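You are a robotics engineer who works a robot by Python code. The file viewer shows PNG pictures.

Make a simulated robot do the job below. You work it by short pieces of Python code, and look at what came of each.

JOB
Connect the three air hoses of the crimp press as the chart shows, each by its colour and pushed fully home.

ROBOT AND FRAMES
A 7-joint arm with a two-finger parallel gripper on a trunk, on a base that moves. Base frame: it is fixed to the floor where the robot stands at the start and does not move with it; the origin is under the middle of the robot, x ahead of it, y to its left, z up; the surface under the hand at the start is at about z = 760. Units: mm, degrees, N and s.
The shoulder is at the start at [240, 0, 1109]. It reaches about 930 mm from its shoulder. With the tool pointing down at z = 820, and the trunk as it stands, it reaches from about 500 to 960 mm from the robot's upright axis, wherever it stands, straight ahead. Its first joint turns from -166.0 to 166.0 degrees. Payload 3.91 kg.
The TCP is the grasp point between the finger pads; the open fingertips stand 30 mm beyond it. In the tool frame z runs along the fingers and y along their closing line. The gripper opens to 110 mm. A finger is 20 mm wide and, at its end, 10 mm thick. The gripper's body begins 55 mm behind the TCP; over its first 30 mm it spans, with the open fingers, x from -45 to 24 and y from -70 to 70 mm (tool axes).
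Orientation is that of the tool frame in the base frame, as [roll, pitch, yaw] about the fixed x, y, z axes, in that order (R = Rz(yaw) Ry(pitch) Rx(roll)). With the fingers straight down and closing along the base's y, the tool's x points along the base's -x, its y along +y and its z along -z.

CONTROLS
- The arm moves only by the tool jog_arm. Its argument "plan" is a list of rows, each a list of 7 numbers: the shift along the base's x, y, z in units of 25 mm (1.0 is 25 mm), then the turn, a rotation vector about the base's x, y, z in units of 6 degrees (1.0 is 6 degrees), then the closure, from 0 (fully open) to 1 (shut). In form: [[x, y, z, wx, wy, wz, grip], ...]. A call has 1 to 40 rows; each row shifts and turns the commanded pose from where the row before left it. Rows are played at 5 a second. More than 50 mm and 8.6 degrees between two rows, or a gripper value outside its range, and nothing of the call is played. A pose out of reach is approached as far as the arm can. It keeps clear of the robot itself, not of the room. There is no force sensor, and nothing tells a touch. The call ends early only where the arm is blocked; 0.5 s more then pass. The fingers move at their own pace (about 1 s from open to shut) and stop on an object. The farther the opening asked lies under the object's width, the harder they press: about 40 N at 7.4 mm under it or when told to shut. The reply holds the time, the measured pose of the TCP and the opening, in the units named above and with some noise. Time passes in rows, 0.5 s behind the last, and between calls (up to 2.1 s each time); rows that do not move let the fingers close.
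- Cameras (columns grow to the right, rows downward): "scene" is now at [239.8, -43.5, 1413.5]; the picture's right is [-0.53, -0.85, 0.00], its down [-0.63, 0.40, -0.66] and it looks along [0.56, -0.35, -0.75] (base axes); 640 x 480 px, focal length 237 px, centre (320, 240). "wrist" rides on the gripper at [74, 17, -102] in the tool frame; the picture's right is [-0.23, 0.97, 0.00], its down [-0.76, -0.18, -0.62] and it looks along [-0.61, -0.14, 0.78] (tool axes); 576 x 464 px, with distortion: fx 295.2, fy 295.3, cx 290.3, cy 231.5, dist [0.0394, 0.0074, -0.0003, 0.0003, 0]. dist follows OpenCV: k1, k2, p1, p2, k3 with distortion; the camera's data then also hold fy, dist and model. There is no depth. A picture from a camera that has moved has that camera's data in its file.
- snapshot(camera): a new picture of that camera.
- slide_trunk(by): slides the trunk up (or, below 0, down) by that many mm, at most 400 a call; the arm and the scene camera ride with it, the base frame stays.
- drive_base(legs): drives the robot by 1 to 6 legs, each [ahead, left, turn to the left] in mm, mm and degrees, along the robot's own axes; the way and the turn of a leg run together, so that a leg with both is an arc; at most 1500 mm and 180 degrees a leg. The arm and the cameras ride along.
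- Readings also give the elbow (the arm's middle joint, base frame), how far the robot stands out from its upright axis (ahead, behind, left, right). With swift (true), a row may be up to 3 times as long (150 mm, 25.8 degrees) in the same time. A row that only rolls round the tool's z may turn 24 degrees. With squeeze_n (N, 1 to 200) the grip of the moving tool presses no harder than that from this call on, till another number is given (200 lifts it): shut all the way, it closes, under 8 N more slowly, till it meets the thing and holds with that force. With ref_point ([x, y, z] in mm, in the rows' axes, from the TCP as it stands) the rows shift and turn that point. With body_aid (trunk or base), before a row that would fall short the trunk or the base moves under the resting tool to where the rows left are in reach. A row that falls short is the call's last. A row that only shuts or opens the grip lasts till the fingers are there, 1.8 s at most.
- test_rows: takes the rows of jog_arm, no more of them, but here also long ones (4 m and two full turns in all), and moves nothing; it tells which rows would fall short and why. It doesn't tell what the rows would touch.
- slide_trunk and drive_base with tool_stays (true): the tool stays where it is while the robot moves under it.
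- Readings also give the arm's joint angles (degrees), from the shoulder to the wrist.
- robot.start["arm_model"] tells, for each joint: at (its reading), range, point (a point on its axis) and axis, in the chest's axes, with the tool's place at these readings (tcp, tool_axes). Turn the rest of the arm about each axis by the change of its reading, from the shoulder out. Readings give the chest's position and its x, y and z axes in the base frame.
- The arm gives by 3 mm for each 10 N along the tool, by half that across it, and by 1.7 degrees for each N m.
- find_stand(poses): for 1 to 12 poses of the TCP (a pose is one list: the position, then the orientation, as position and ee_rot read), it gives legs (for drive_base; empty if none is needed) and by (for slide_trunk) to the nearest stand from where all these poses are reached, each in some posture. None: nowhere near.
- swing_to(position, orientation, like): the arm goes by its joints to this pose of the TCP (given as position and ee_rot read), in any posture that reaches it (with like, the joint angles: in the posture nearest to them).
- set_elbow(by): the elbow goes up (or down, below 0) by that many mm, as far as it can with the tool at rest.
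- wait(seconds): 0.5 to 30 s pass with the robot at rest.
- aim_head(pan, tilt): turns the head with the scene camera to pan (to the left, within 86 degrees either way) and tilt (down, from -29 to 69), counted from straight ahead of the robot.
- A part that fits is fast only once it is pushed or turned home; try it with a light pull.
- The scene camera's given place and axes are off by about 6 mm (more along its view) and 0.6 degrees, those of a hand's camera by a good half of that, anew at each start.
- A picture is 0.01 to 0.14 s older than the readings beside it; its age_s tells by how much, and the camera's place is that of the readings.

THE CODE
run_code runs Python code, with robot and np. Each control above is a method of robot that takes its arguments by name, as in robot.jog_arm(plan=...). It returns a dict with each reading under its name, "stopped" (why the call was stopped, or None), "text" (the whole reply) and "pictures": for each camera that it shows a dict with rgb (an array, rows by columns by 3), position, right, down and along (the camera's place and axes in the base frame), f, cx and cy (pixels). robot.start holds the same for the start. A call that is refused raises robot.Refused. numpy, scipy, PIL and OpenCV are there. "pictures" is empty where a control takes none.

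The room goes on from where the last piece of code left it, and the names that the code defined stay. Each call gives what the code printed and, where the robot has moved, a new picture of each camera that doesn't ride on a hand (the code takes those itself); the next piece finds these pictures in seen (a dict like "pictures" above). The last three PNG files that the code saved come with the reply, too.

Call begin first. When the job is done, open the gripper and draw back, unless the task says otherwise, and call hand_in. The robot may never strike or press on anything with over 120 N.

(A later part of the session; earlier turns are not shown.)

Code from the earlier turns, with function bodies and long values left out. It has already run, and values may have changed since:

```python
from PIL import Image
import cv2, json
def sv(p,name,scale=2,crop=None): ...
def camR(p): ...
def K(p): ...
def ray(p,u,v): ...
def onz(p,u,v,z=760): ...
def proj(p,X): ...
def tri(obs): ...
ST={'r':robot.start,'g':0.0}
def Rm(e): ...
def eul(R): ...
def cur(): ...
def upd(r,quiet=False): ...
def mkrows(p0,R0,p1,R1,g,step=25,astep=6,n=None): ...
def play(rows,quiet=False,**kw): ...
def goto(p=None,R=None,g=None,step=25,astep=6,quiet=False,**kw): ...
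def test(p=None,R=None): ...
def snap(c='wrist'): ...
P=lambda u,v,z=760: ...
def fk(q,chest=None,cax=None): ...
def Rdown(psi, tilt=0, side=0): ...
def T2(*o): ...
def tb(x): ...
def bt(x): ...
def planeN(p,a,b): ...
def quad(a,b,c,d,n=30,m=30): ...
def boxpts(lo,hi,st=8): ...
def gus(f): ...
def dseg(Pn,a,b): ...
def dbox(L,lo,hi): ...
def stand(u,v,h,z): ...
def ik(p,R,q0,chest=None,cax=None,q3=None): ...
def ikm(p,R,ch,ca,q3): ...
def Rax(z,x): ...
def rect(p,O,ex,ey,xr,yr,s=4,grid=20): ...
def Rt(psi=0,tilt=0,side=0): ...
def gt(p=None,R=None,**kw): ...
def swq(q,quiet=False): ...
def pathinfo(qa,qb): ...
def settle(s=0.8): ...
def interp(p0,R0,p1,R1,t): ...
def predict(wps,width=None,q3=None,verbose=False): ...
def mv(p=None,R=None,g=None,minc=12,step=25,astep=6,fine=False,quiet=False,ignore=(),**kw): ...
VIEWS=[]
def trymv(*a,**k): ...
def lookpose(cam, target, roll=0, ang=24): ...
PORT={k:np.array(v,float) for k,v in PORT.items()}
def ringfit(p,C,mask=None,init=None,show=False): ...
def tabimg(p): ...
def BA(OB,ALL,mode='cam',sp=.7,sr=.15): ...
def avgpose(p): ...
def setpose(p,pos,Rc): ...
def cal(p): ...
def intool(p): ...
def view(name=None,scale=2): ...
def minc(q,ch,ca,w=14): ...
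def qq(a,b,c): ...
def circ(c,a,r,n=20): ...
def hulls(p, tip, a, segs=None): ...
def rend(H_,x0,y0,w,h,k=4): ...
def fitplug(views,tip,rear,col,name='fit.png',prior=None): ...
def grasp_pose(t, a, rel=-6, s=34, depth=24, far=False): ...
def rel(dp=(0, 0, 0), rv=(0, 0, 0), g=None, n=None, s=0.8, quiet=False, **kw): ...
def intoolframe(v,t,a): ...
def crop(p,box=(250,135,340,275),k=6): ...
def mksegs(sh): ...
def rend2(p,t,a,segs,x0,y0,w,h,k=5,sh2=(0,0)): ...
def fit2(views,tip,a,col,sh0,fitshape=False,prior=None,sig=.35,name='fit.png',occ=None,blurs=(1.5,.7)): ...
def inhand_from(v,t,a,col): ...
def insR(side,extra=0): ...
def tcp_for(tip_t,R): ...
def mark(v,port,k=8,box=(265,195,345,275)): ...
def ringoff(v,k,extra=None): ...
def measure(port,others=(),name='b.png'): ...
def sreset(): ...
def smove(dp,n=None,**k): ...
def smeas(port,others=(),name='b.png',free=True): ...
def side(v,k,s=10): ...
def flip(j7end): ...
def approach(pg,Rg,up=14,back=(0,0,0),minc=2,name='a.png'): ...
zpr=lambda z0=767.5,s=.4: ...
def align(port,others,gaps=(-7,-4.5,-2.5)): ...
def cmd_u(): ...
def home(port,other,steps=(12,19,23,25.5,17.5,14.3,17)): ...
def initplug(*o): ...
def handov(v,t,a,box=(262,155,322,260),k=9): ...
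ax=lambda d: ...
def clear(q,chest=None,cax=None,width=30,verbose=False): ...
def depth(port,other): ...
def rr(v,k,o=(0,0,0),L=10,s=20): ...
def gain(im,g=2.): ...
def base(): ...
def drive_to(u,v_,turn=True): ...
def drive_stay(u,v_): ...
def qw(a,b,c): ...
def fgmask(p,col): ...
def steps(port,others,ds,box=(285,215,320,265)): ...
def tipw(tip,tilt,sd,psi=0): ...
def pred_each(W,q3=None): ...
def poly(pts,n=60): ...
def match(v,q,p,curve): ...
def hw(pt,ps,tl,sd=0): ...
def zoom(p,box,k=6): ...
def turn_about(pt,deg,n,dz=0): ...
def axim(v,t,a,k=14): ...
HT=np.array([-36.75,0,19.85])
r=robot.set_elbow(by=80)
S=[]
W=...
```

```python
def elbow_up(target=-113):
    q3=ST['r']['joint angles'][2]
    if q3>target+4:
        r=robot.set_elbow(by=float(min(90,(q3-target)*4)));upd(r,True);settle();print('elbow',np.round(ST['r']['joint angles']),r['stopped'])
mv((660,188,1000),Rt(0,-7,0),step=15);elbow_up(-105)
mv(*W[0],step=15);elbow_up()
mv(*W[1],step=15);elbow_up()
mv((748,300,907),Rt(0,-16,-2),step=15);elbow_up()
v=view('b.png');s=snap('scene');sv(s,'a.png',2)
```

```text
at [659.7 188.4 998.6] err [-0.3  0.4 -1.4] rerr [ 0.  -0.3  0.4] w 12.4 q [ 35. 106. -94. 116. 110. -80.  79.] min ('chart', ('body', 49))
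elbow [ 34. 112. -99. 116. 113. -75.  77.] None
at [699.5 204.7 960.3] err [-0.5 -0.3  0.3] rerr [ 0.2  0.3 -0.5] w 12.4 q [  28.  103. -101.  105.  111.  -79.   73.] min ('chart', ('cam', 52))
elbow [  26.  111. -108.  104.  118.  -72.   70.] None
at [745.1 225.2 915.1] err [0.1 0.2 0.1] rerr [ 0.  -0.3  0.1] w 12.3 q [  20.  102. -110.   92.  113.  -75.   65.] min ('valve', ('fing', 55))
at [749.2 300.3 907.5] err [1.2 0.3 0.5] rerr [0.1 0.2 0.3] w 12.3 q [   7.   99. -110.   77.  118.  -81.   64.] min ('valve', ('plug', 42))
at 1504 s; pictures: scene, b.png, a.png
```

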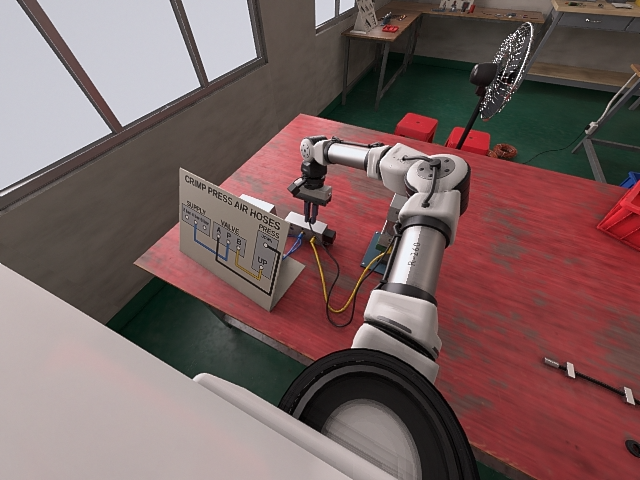

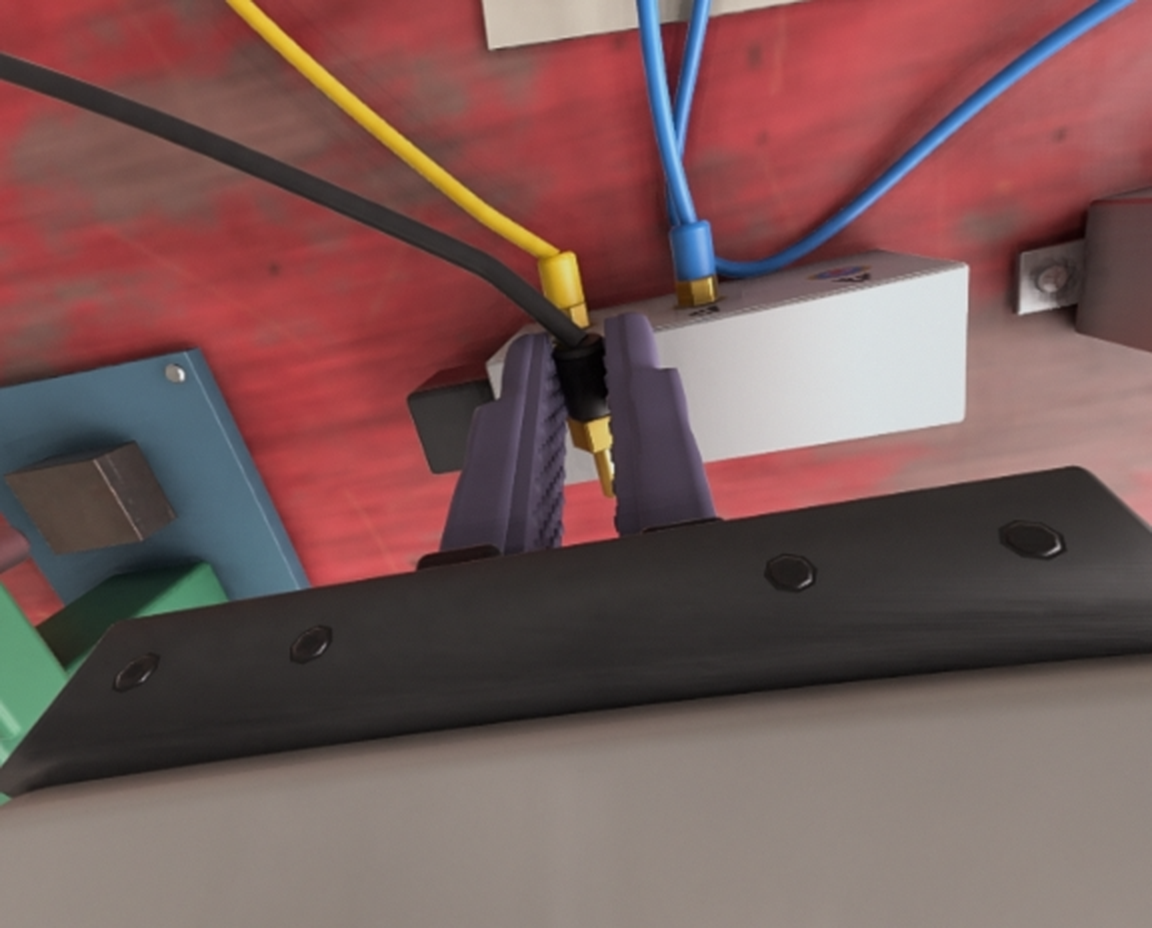

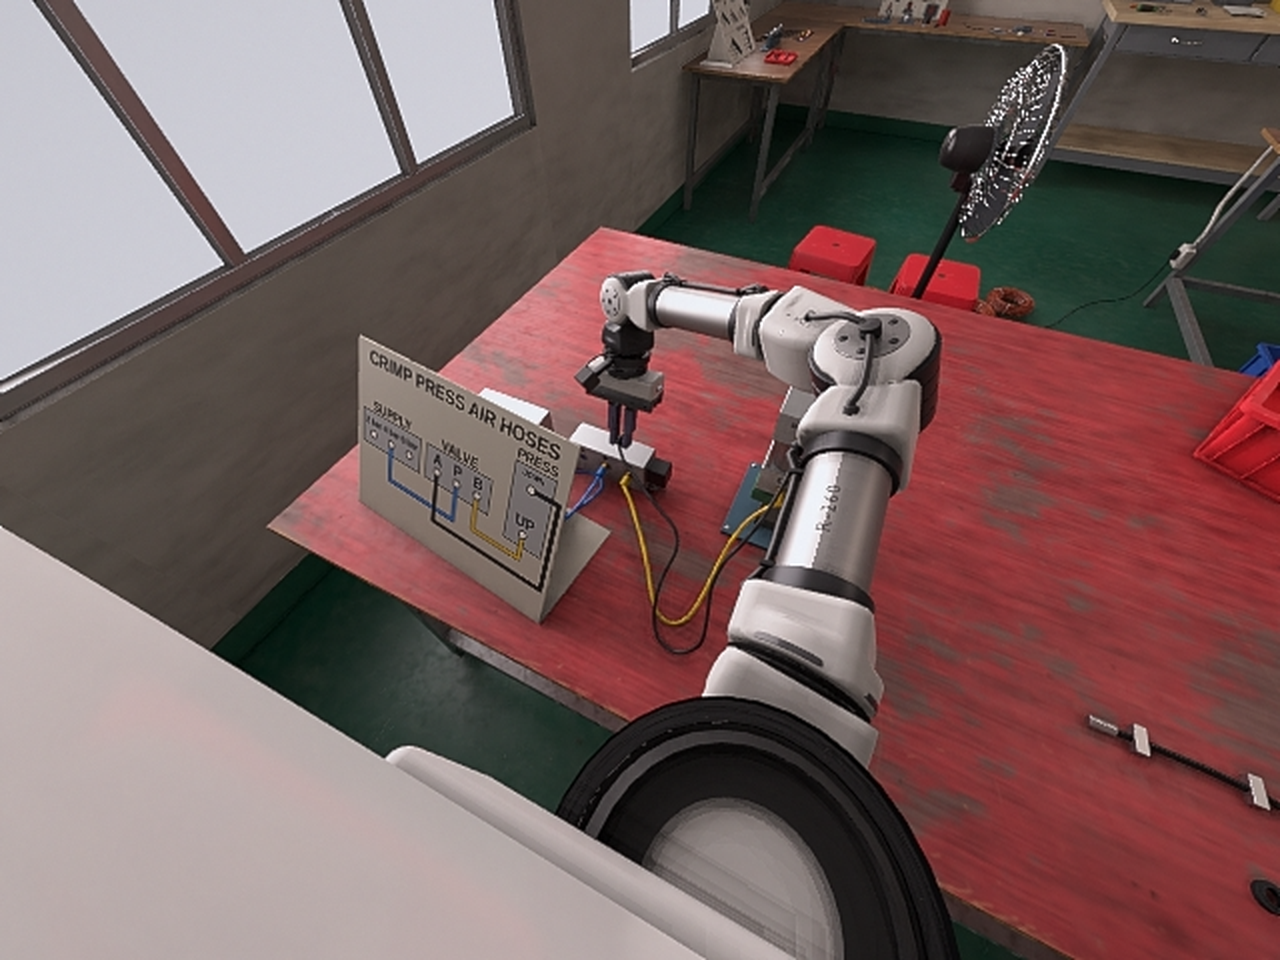

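```python
mv(*W[2],step=12);elbow_up()
mv(*W[3],step=10,minc=6)
v=view('a.png')
mv(*W[4],step=8,minc=6)
v=view('b.png');print(tb(v['T'][0]+v['T'][1]@HT)-PORT['A'],ringoff(v,'A'))
```

```text
at [749.9 375.3 900.9] err [-0.1  0.3  0.9] rerr [-0.1 -0.  -0.2] w 12.3 q [  -8.   94. -110.   57.  120.  -89.   62.] min ('valve', ('plug', 36))
at [713.6 387.7 884.4] err [ 0.9  0.5 -1.2] rerr [-0.1 -0.2  0.1] w 12.4 q [ -10.   90. -109.   56.  122.  -92.   65.] min ('valve', ('plug', 19))
at [706.  387.1 855.5] err [-1.3  0.3 -0.4] rerr [ 0.3  0.7 -0.3] w 12.4 q [  -9.   92. -113.   63.  119.  -85.   69.] min ('valve', ('plug', 11))
[-10.3  -0.1  24.2] None
at 1511 s; pictures: scene, a.png, b.png
```

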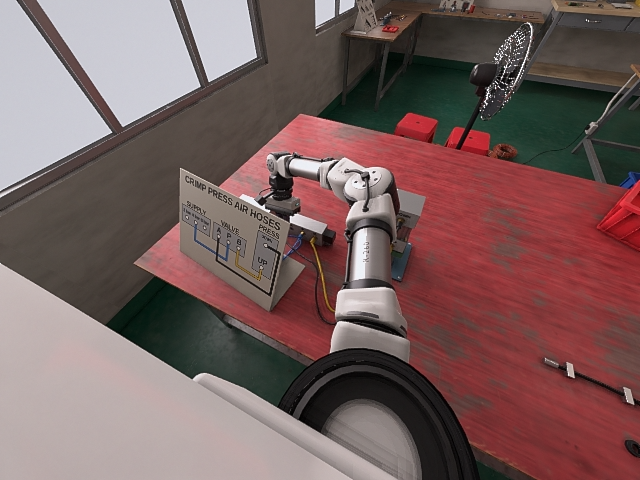

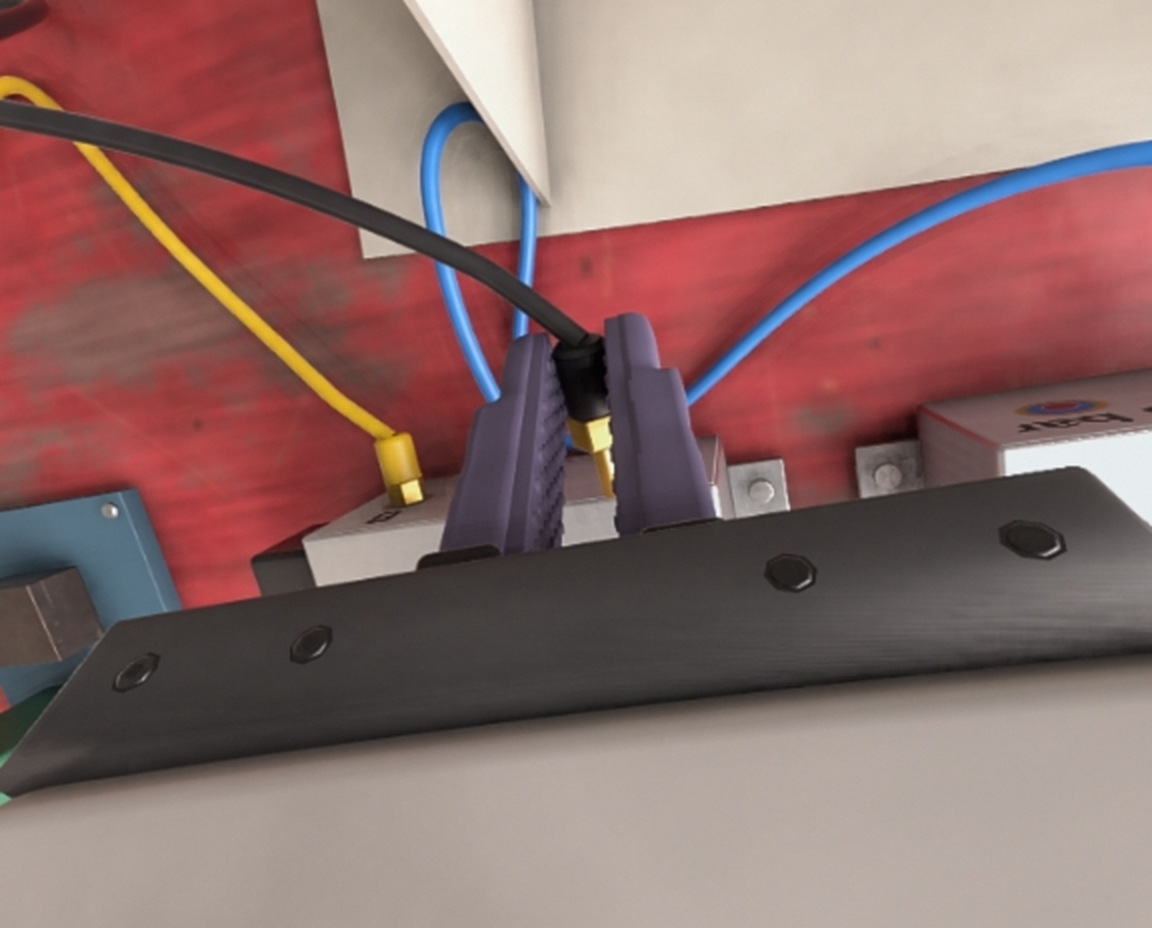

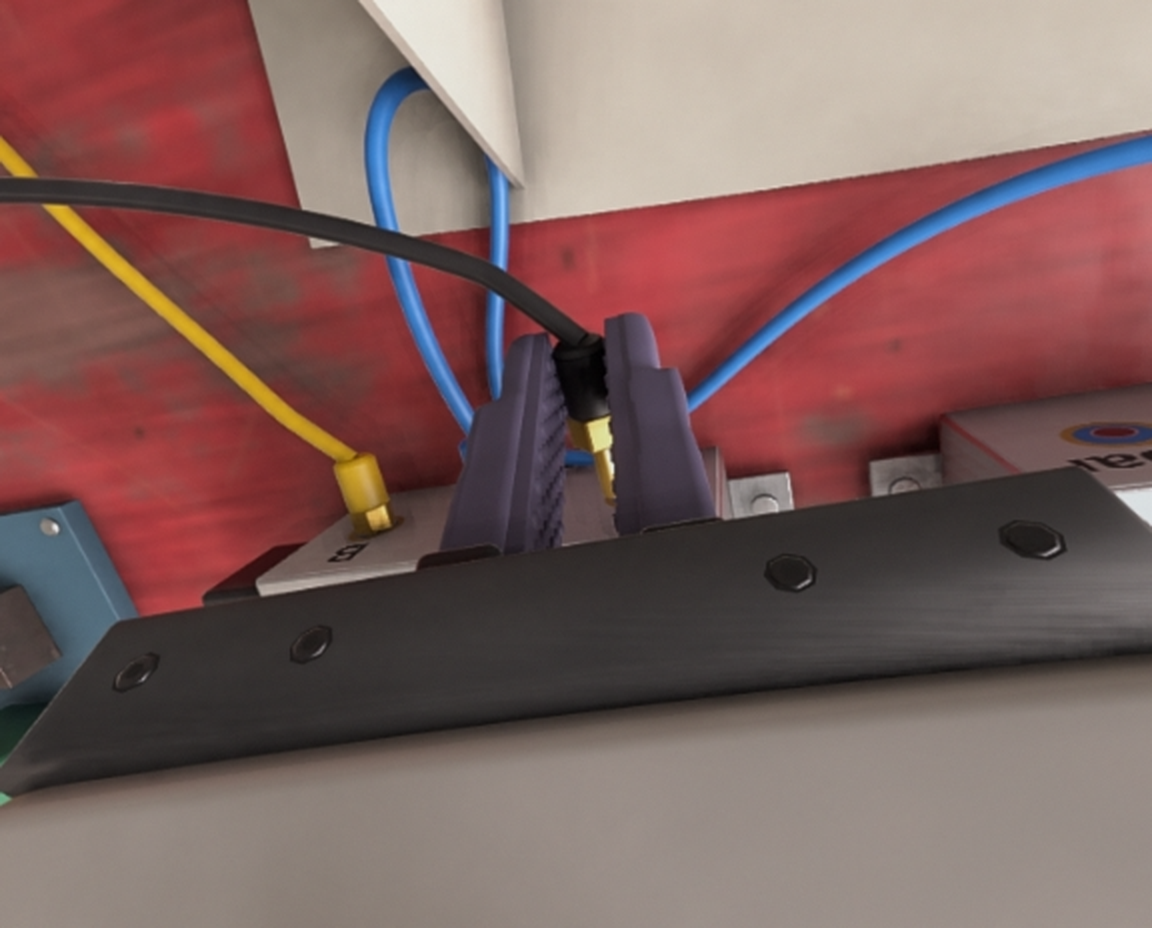

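```python
print(PORT.keys(), ringoff(v,'6'))
mv(*W[5],step=6,astep=3,minc=6)
v,e,e2=measure('A',('6',),'b.png');sv(v,'a.png',2)
```

```text
dict_keys(['B', 'P', 'A', '6', '4', '2', 'UP', 'DOWN']) (array([ 0. ,  1.4, -1.1]), np.float64(0.3084810725360585), np.float64(0.9174147217235189))
at [700.4 385.7 826.5] err [ 0.1 -0.2  1.6] rerr [-0.1 -0.3  0. ] w 12.4 q [  -8.   94. -117.   73.  108.  -75.   78.] min ('valve', ('plug', 10))
  ring A [-0.2 -0. ] 0.06 0.24
  ring 6 [-0.1  0.3] 0.05 0.34
tip-port by pose [-9.6  0.1  1.8] by picture [-9.6  0.3  1.7] dir [-0.   0.2]
at 1513 s; pictures: scene, b.png, a.png
```

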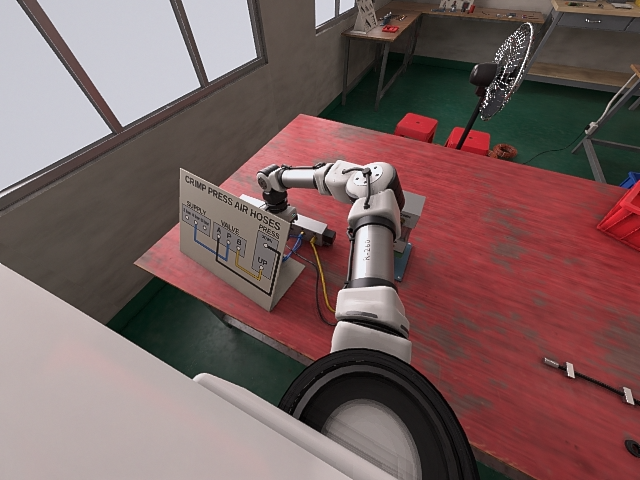

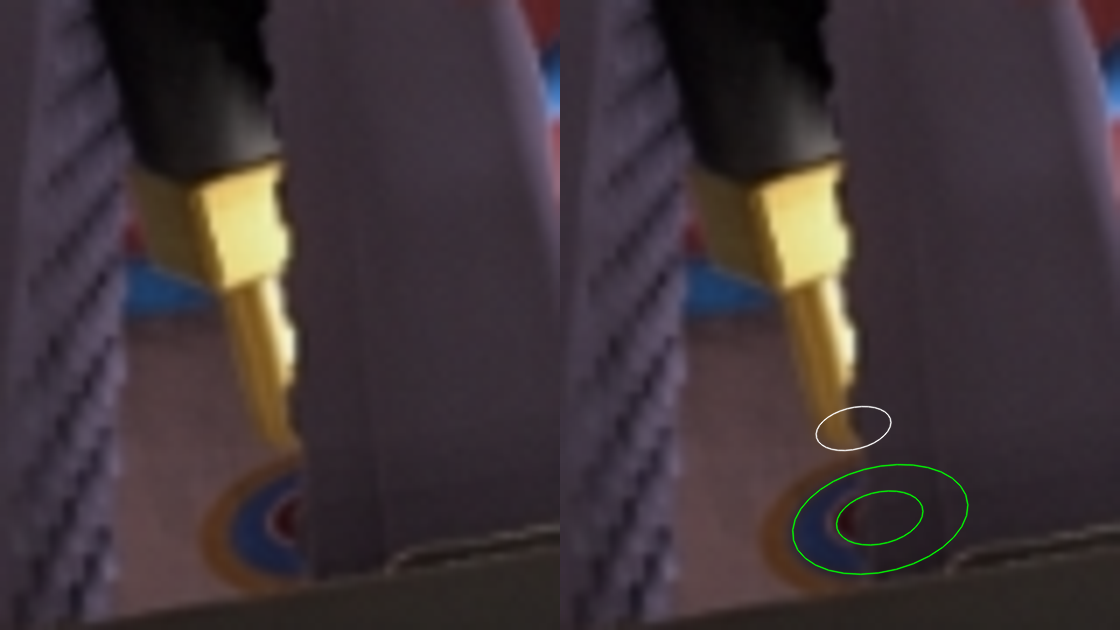

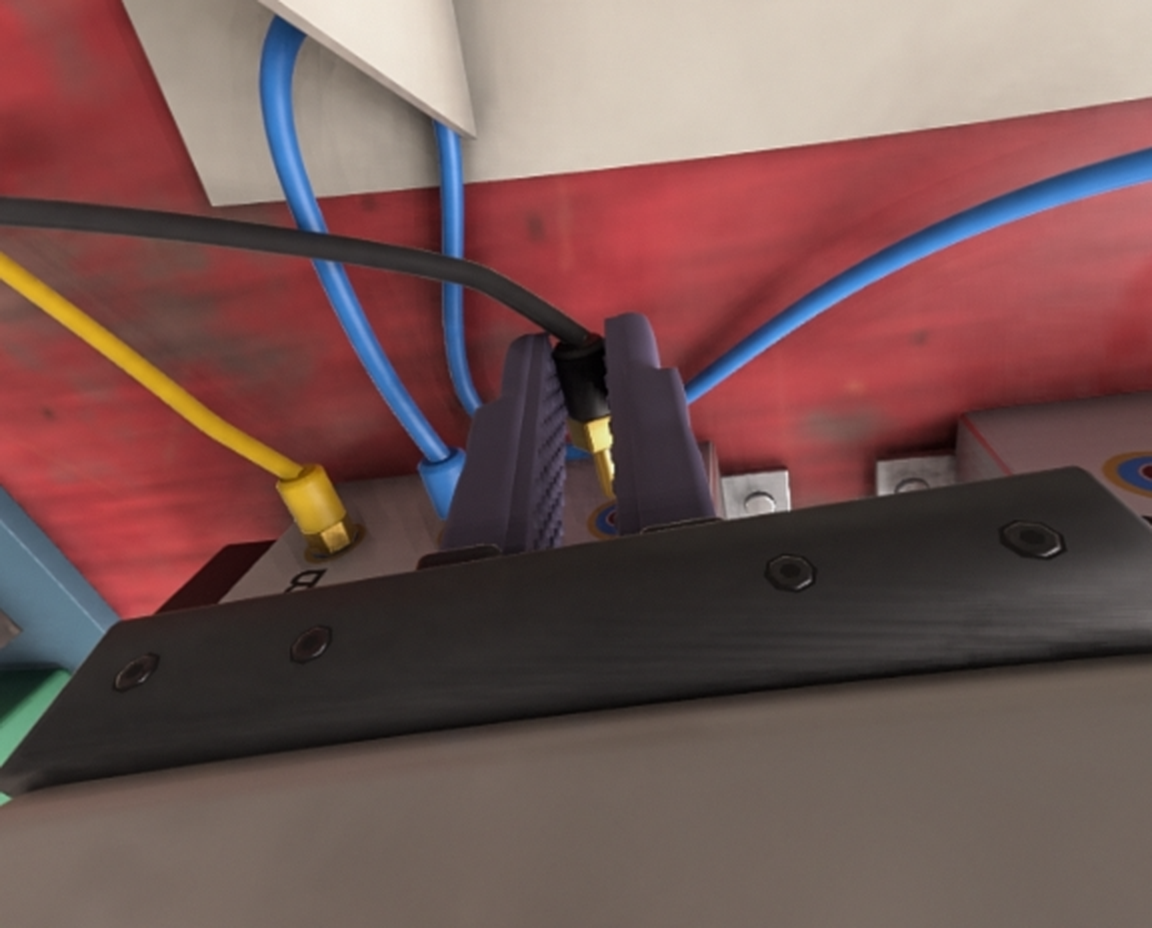

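```python
f=align('A',('6',))
```

```text
ring A [-0.2 -0. ] 0.06 0.24
  ring 6 [-0.1  0.3] 0.05 0.34
tip-port by pose [-9.6  0.1  1.8] by picture [-9.6  0.3  1.7] dir [-0.   0.2]
  commanded [-9.6  0.1  1.8] FUSED [-9.6  0.3  1.8]
  ring A [-0.5 -1.3] 0.06 0.25
  ring 6 [ 0.2 -1. ] 0.02 0.24
tip-port by pose [-7.2 -0.6 -1.1] by picture [-7.2 -0.3  0.1] dir [-0.   0.3]
  commanded [-7.1 -0.4 -0.5] FUSED [-6.9 -0.4 -0.4]
  ring A [ 0.3 -1.7] 0.04 0.35
  ring 6 [ 1.1 -1.5] 0.02 0.25
tip-port by pose [-4.2  0.5 -1.5] by picture [-4.2 -0.   0.2] dir [-0.   0.2]
  commanded [-4.5  0.2 -0.6] FUSED [-4.  -0.1 -0.1]
  ring A [ 0.2 -0.2] 0.03 0.29
  ring 6 [ 0.3 -0.1] 0.02 0.2
tip-port by pose [-2.4 -0.5 -0.7] by picture [-2.4 -0.7 -0.5] dir [-0.1  0.3]
  commanded [-2.9  0.1 -0.5] FUSED [-2.6 -0.6 -0.1]
at 1518 s; pictures: scene, b.png
```

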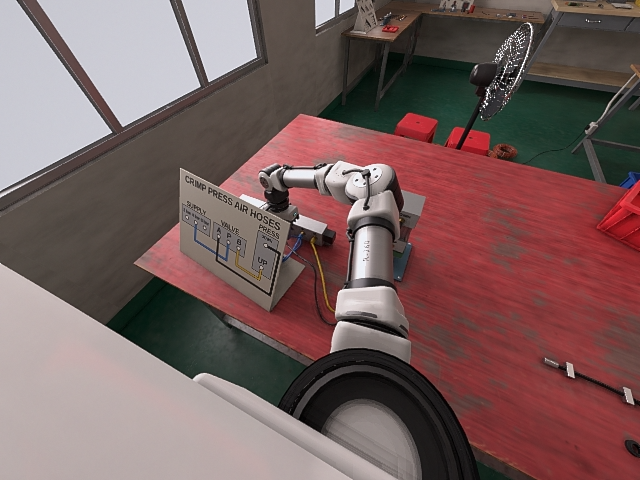

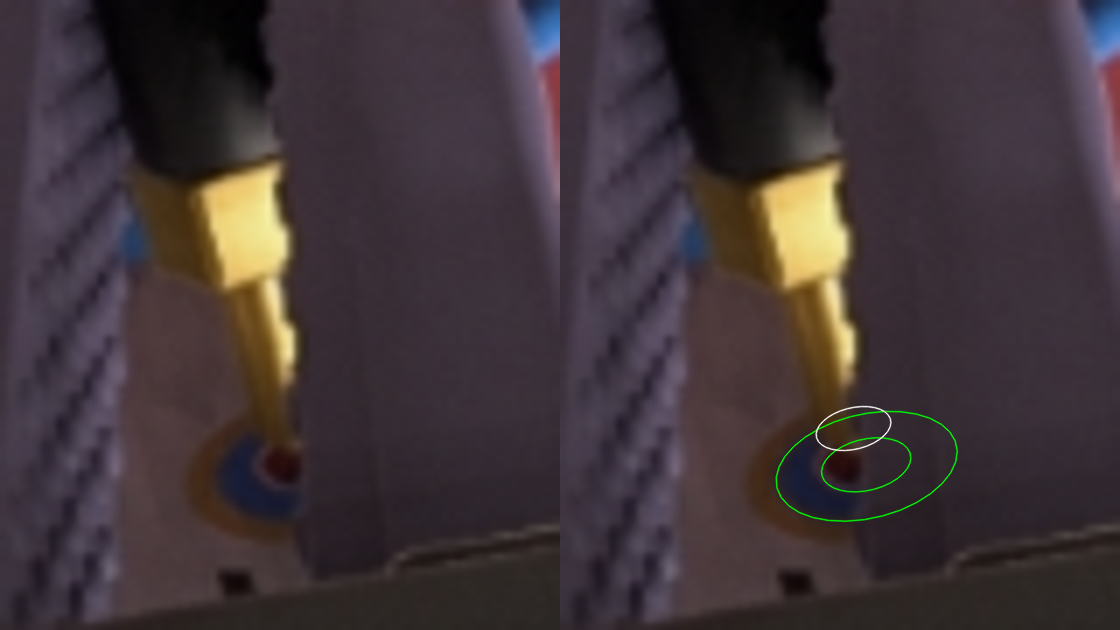

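```python
steps('A',(),([1.8,.2,.5],[2.2,0,0],[2.5,0,0]))
```

```text
ring A [-0.1  0.8] 0.02 0.24
tip-port by pose [-0.8 -0.6  0.4] by picture [-0.8 -0.5 -0.5] dir [-0.1  0.2]
I -1.41 cmd -1.1
  ring A [-0.1 -0.8] 0.03 0.25
tip-port by pose [0.9 0.1 0.5] by picture [0.9 0.2 1.4] dir [-0.   0.1]
I 2.45 cmd 1.1
  ring A [0.9 0.2] 0.03 0.27
tip-port by pose [ 4.   0.8 -0.1] by picture [ 4.  -0.2 -0.3] dir [-0.2  0.1]
I 4.42 cmd 3.6
at 1524 s; pictures: scene, a.png
```

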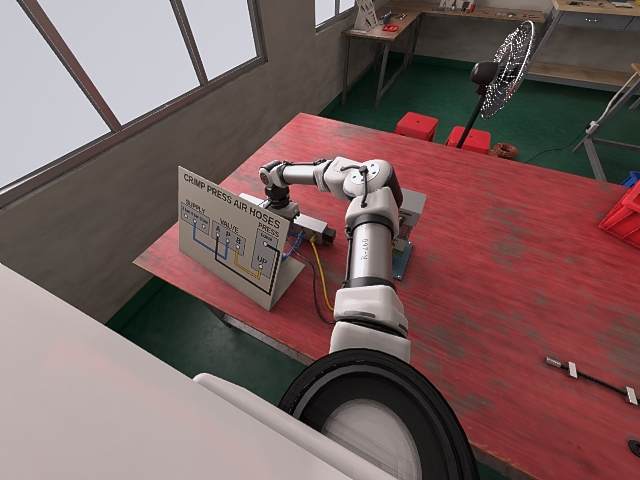

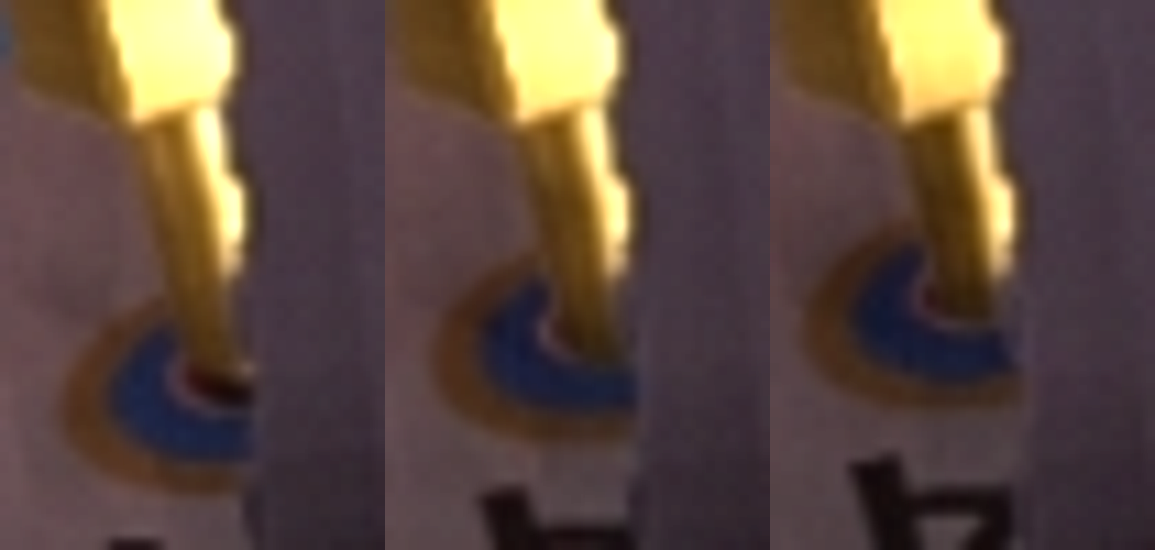

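```python
steps('A',(),([2.5,0,0],[2.7,0,0]))
```

```text
ring A [ 0.2 -0.4] 0.03 0.24
tip-port by pose [ 4.9 -0.  -0.9] by picture [ 4.9 -0.2 -0.5] dir [-0.1 -0.2]
I 5.29 cmd 6.1
  ring A [0.6 0.1] 0.03 0.25
tip-port by pose [ 6.6  0.2 -1. ] by picture [ 6.6 -0.4 -1. ] dir [-0.1 -0.3]
I 6.73 cmd 8.8
at 1527 s; pictures: scene, a.png
```

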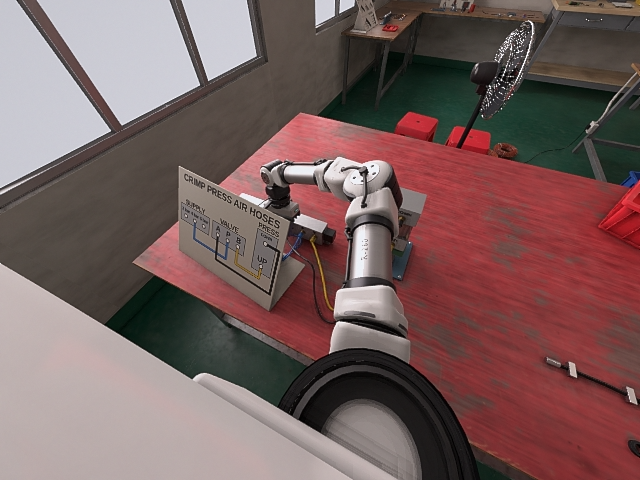

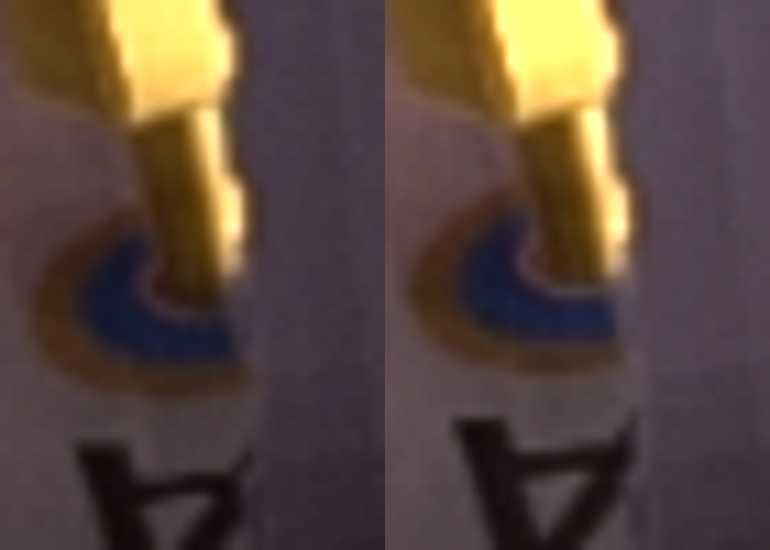

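```python
home('A','A',steps=(13,17,20.5,23.5))
```

```text
cmd 13.0 pose [11.3 -0.1 -0.9]  depth by picture 11.10
cmd 17.0 pose [12.6 -0.4 -0.3]  depth by picture nan
cmd 20.5 pose [13.6 -0.2  0.2]  depth by picture nan
cmd 23.5 pose [16.2 -0.  -1.7]  depth by picture nan
at 1535 s; pictures: scene, a.png
```

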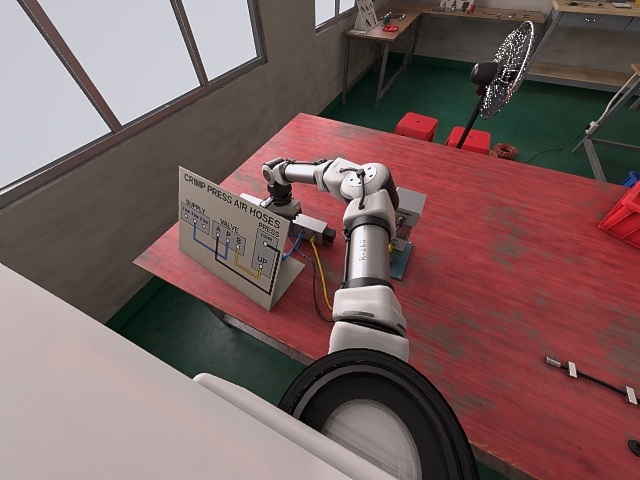

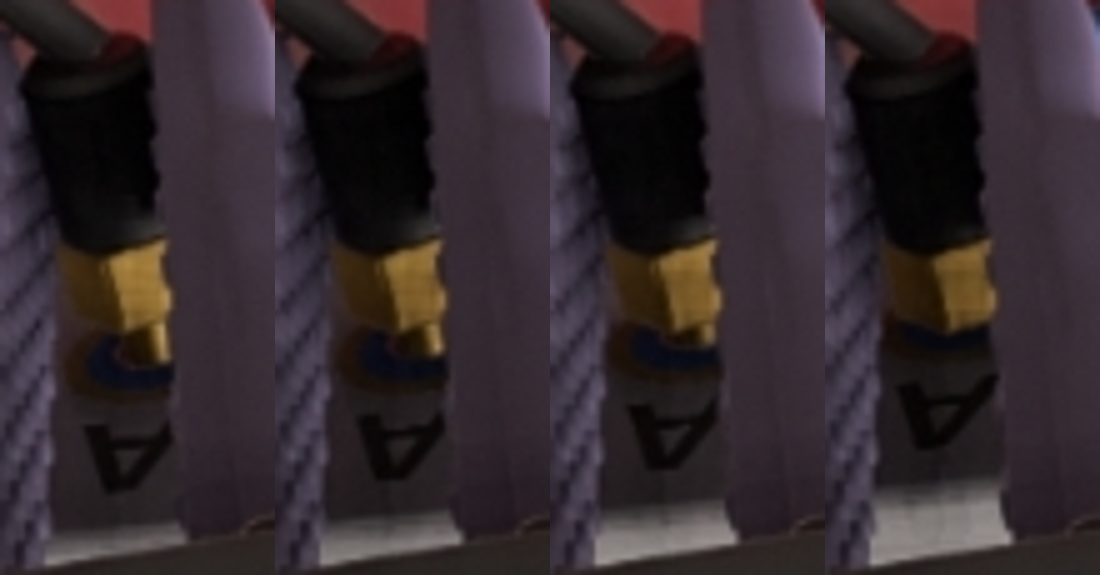

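```python
home('A','A',steps=(26,18.5,14.0,17.3))
```

```text
cmd 26.0 pose [18.  -0.2 -1.3]  depth by picture nan
cmd 18.5 pose [18.6 -0.8 -1. ]  depth by picture nan
cmd 14.0 pose [18.5 -0.6 -0.3]  depth by picture nan
cmd 17.3 pose [18.  -0.6 -0. ]  depth by picture nan
at 1543 s; pictures: scene, a.png
```

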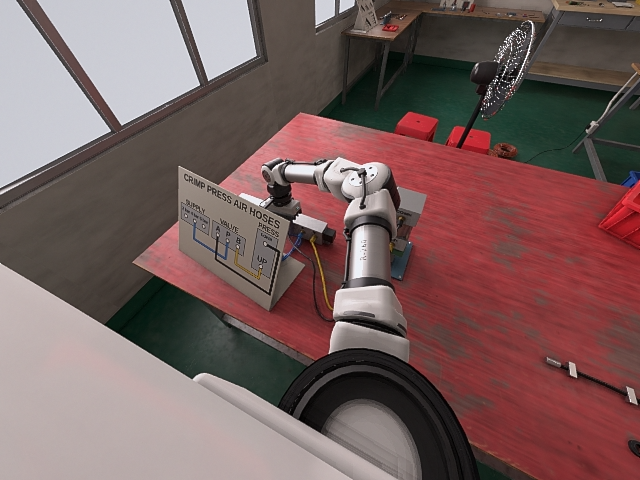

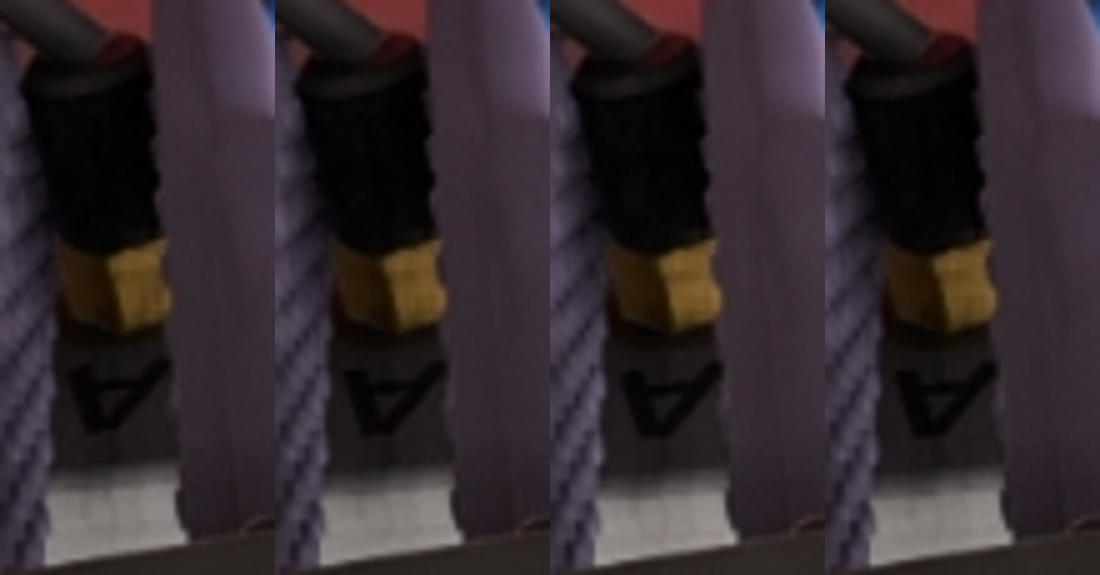

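```python
vprev=VIEWS[-1]
home('A','A',steps=(24,27.6,18.2))
def shiftA(v0,v1,box=(278,228,304,262)):
    f=lambda v:cv2.cvtColor(v['rgb'].astype(np.uint8),cv2.COLOR_RGB2GRAY)[box[1]:box[3],box[0]:box[2]].astype(np.float32)
    M=np.eye(2,3,dtype=np.float32);cc,M=cv2.findTransformECC(f(v0),f(v1),M,cv2.MOTION_TRANSLATION);return round(cc,3),M[:,2].round(2).tolist()
for v in VIEWS[-8:]: print(shiftA(vprev,v))
```

```text
cmd 24.0 pose [18.2 -0.4 -0.7]  depth by picture nan
cmd 27.6 pose [18.1  0.6 -0.5]  depth by picture nan
cmd 18.2 pose [17.6  0.3 -0.6]  depth by picture nan
(0.969, [0.5799999833106995, 1.2200000286102295])
(0.989, [-0.14000000059604645, -0.9599999785423279])
(0.998, [-0.07999999821186066, -0.3100000023841858])
(0.99, [0.27000001072883606, 0.11999999731779099])
(1.0, [-0.0, -0.0])
(0.998, [-0.05000000074505806, -0.9100000262260437])
(0.995, [-0.09000000357627869, -1.2799999713897705])
(0.998, [-0.03999999910593033, -0.3199999928474426])
at 1550 s; pictures: scene, a.png
```

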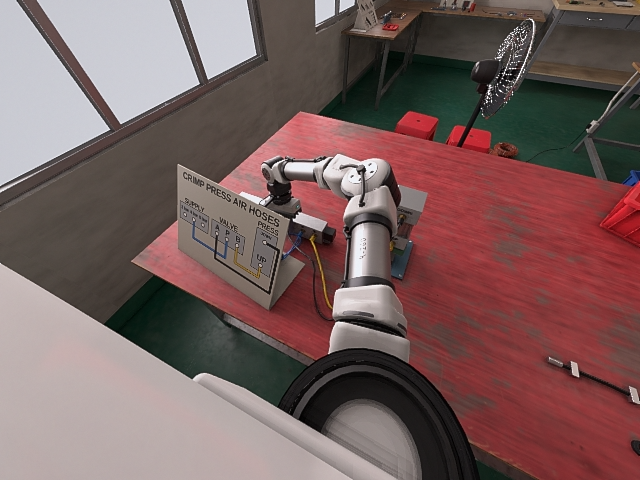

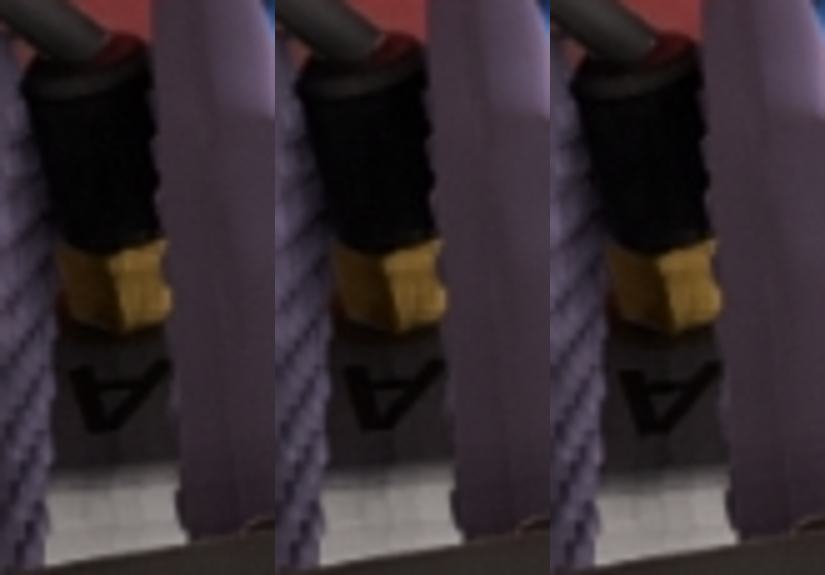

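```python
rel(g=.78,n=2);HELD=False
v=view('a.png')
rel([-4,0,0],n=2)
p,R=cur();p=tb(p)
Wo=[(p+[2,1,20],Rt(0,-14,-8)),(np.array([720,387.5,868.]),Rt(0,-21,-8)),(np.array([735,386,895.]),Rt(0,-20,-5)),(np.array([795,385,910.]),Rt(0,-5,0))]
pred_each(Wo)
```

```text
at [727.9 386.4 824.3] w 24.2 stop None q [ -10.   95. -118.   68.  111.  -76.   73.] min ('valve', ('plug', -4))
at [725.9 385.1 823.9] w 24.2 stop None q [  -9.   95. -118.   68.  111.  -76.   73.] min ('valve', ('fing', 4))
[727.9 386.1 843.9] {'chart': ('cam', 44), 'press': ('elbow', 99), 'valve': ('fing', 4), 'supply': ('body', 40), 'table': ('body', 99)} 0.0 [ -10.   95. -118.   63.  119.  -80.   68.]
[720.  387.5 868. ] {'chart': ('cam', 45), 'press': ('elbow', 104), 'valve': ('fing', 11), 'supply': ('body', 56), 'table': ('body', 114)} 0.0 [ -11.   96. -118.   59.  127.  -86.   65.]
[735. 386. 895.] {'chart': ('cam', 46), 'press': ('elbow', 111), 'valve': ('fing', 24), 'supply': ('fing', 77), 'table': ('body', 136)} 0.0 [ -10.   99. -118.   60.  129.  -85.   62.]
[795. 385. 910.] {'chart': ('cam', 55), 'press': ('elbow', 122), 'valve': ('fing', 33), 'supply': ('fing', 88), 'table': ('body', 165)} 0.0 [  -7.  103. -118.   62.  120.  -74.   62.]
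at 1553 s; pictures: scene, a.png
```

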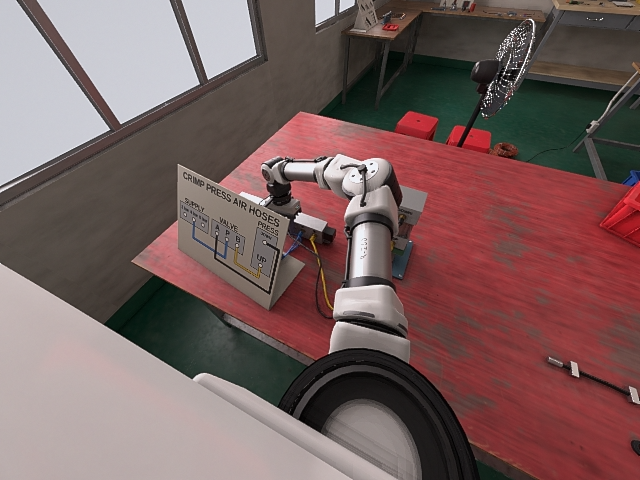

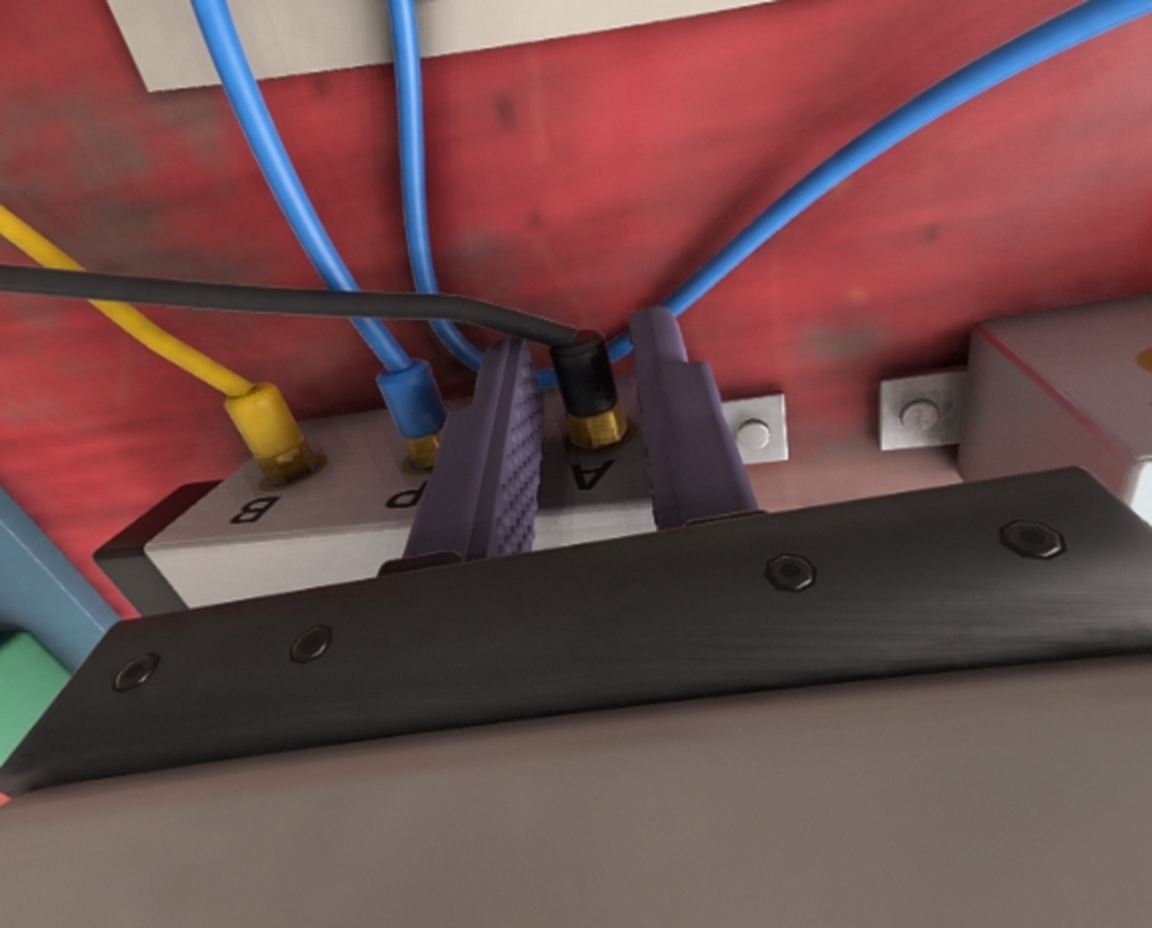

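```python
mv(p+[0,2,20],Rt(0,-10,-8),minc=1,step=7)
for w in Wo[1:]: mv(*w,minc=3,step=10)
vA=view('b.png')
mv((795,336,910),Rt(0,-5,0),step=12);elbow_up();vP=view()
mv((795,288,910),Rt(0,-5,0),step=12);elbow_up();vB=view()
Image.fromarray(np.vstack([gain(side(x,k,12),1.3) for x,k in((vA,'A'),(vP,'P'),(vB,'B'))])).save('a.png')
```

```text
at [723.6 387.9 844. ] err [-2.3  0.8  0.1] rerr [ 0.1 -0.2  0.4] w 24.3 q [  -9.   95. -116.   67.  113.  -78.   72.] min ('valve', ('fing', 8))
at [720.3 386.1 868.6] err [ 0.3 -1.4  0.6] rerr [-0.1  0.  -0.2] w 24.3 q [ -10.   93. -114.   59.  122.  -88.   66.] min ('valve', ('fing', 24))
at [737.3 386.8 894.6] err [ 2.3  0.8 -0.4] rerr [-0.1  0.1 -0.2] w 24.3 q [  -9.   96. -113.   59.  124.  -87.   64.] min ('valve', ('fing', 31))
at [793.3 385.2 910.6] err [-1.7  0.2  0.6] rerr [0.1 0.2 0.4] w 24.3 q [  -6.  100. -114.   62.  116.  -76.   63.] min ('valve', ('fing', 48))
at [794.8 335.3 910.9] err [-0.2 -0.7  0.9] rerr [0.1 0.1 0.1] w 24.3 q [   1.  102. -115.   71.  116.  -73.   64.] min ('valve', ('fing', 50))
at [795.  289.9 912.6] err [0.  1.9 2.6] rerr [-0.4 -0.2 -0.1] w 24.3 q [   8.  104. -115.   78.  114.  -72.   64.] min ('valve', ('fing', 49))
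at 1565 s; pictures: scene, b.png, a.png
```

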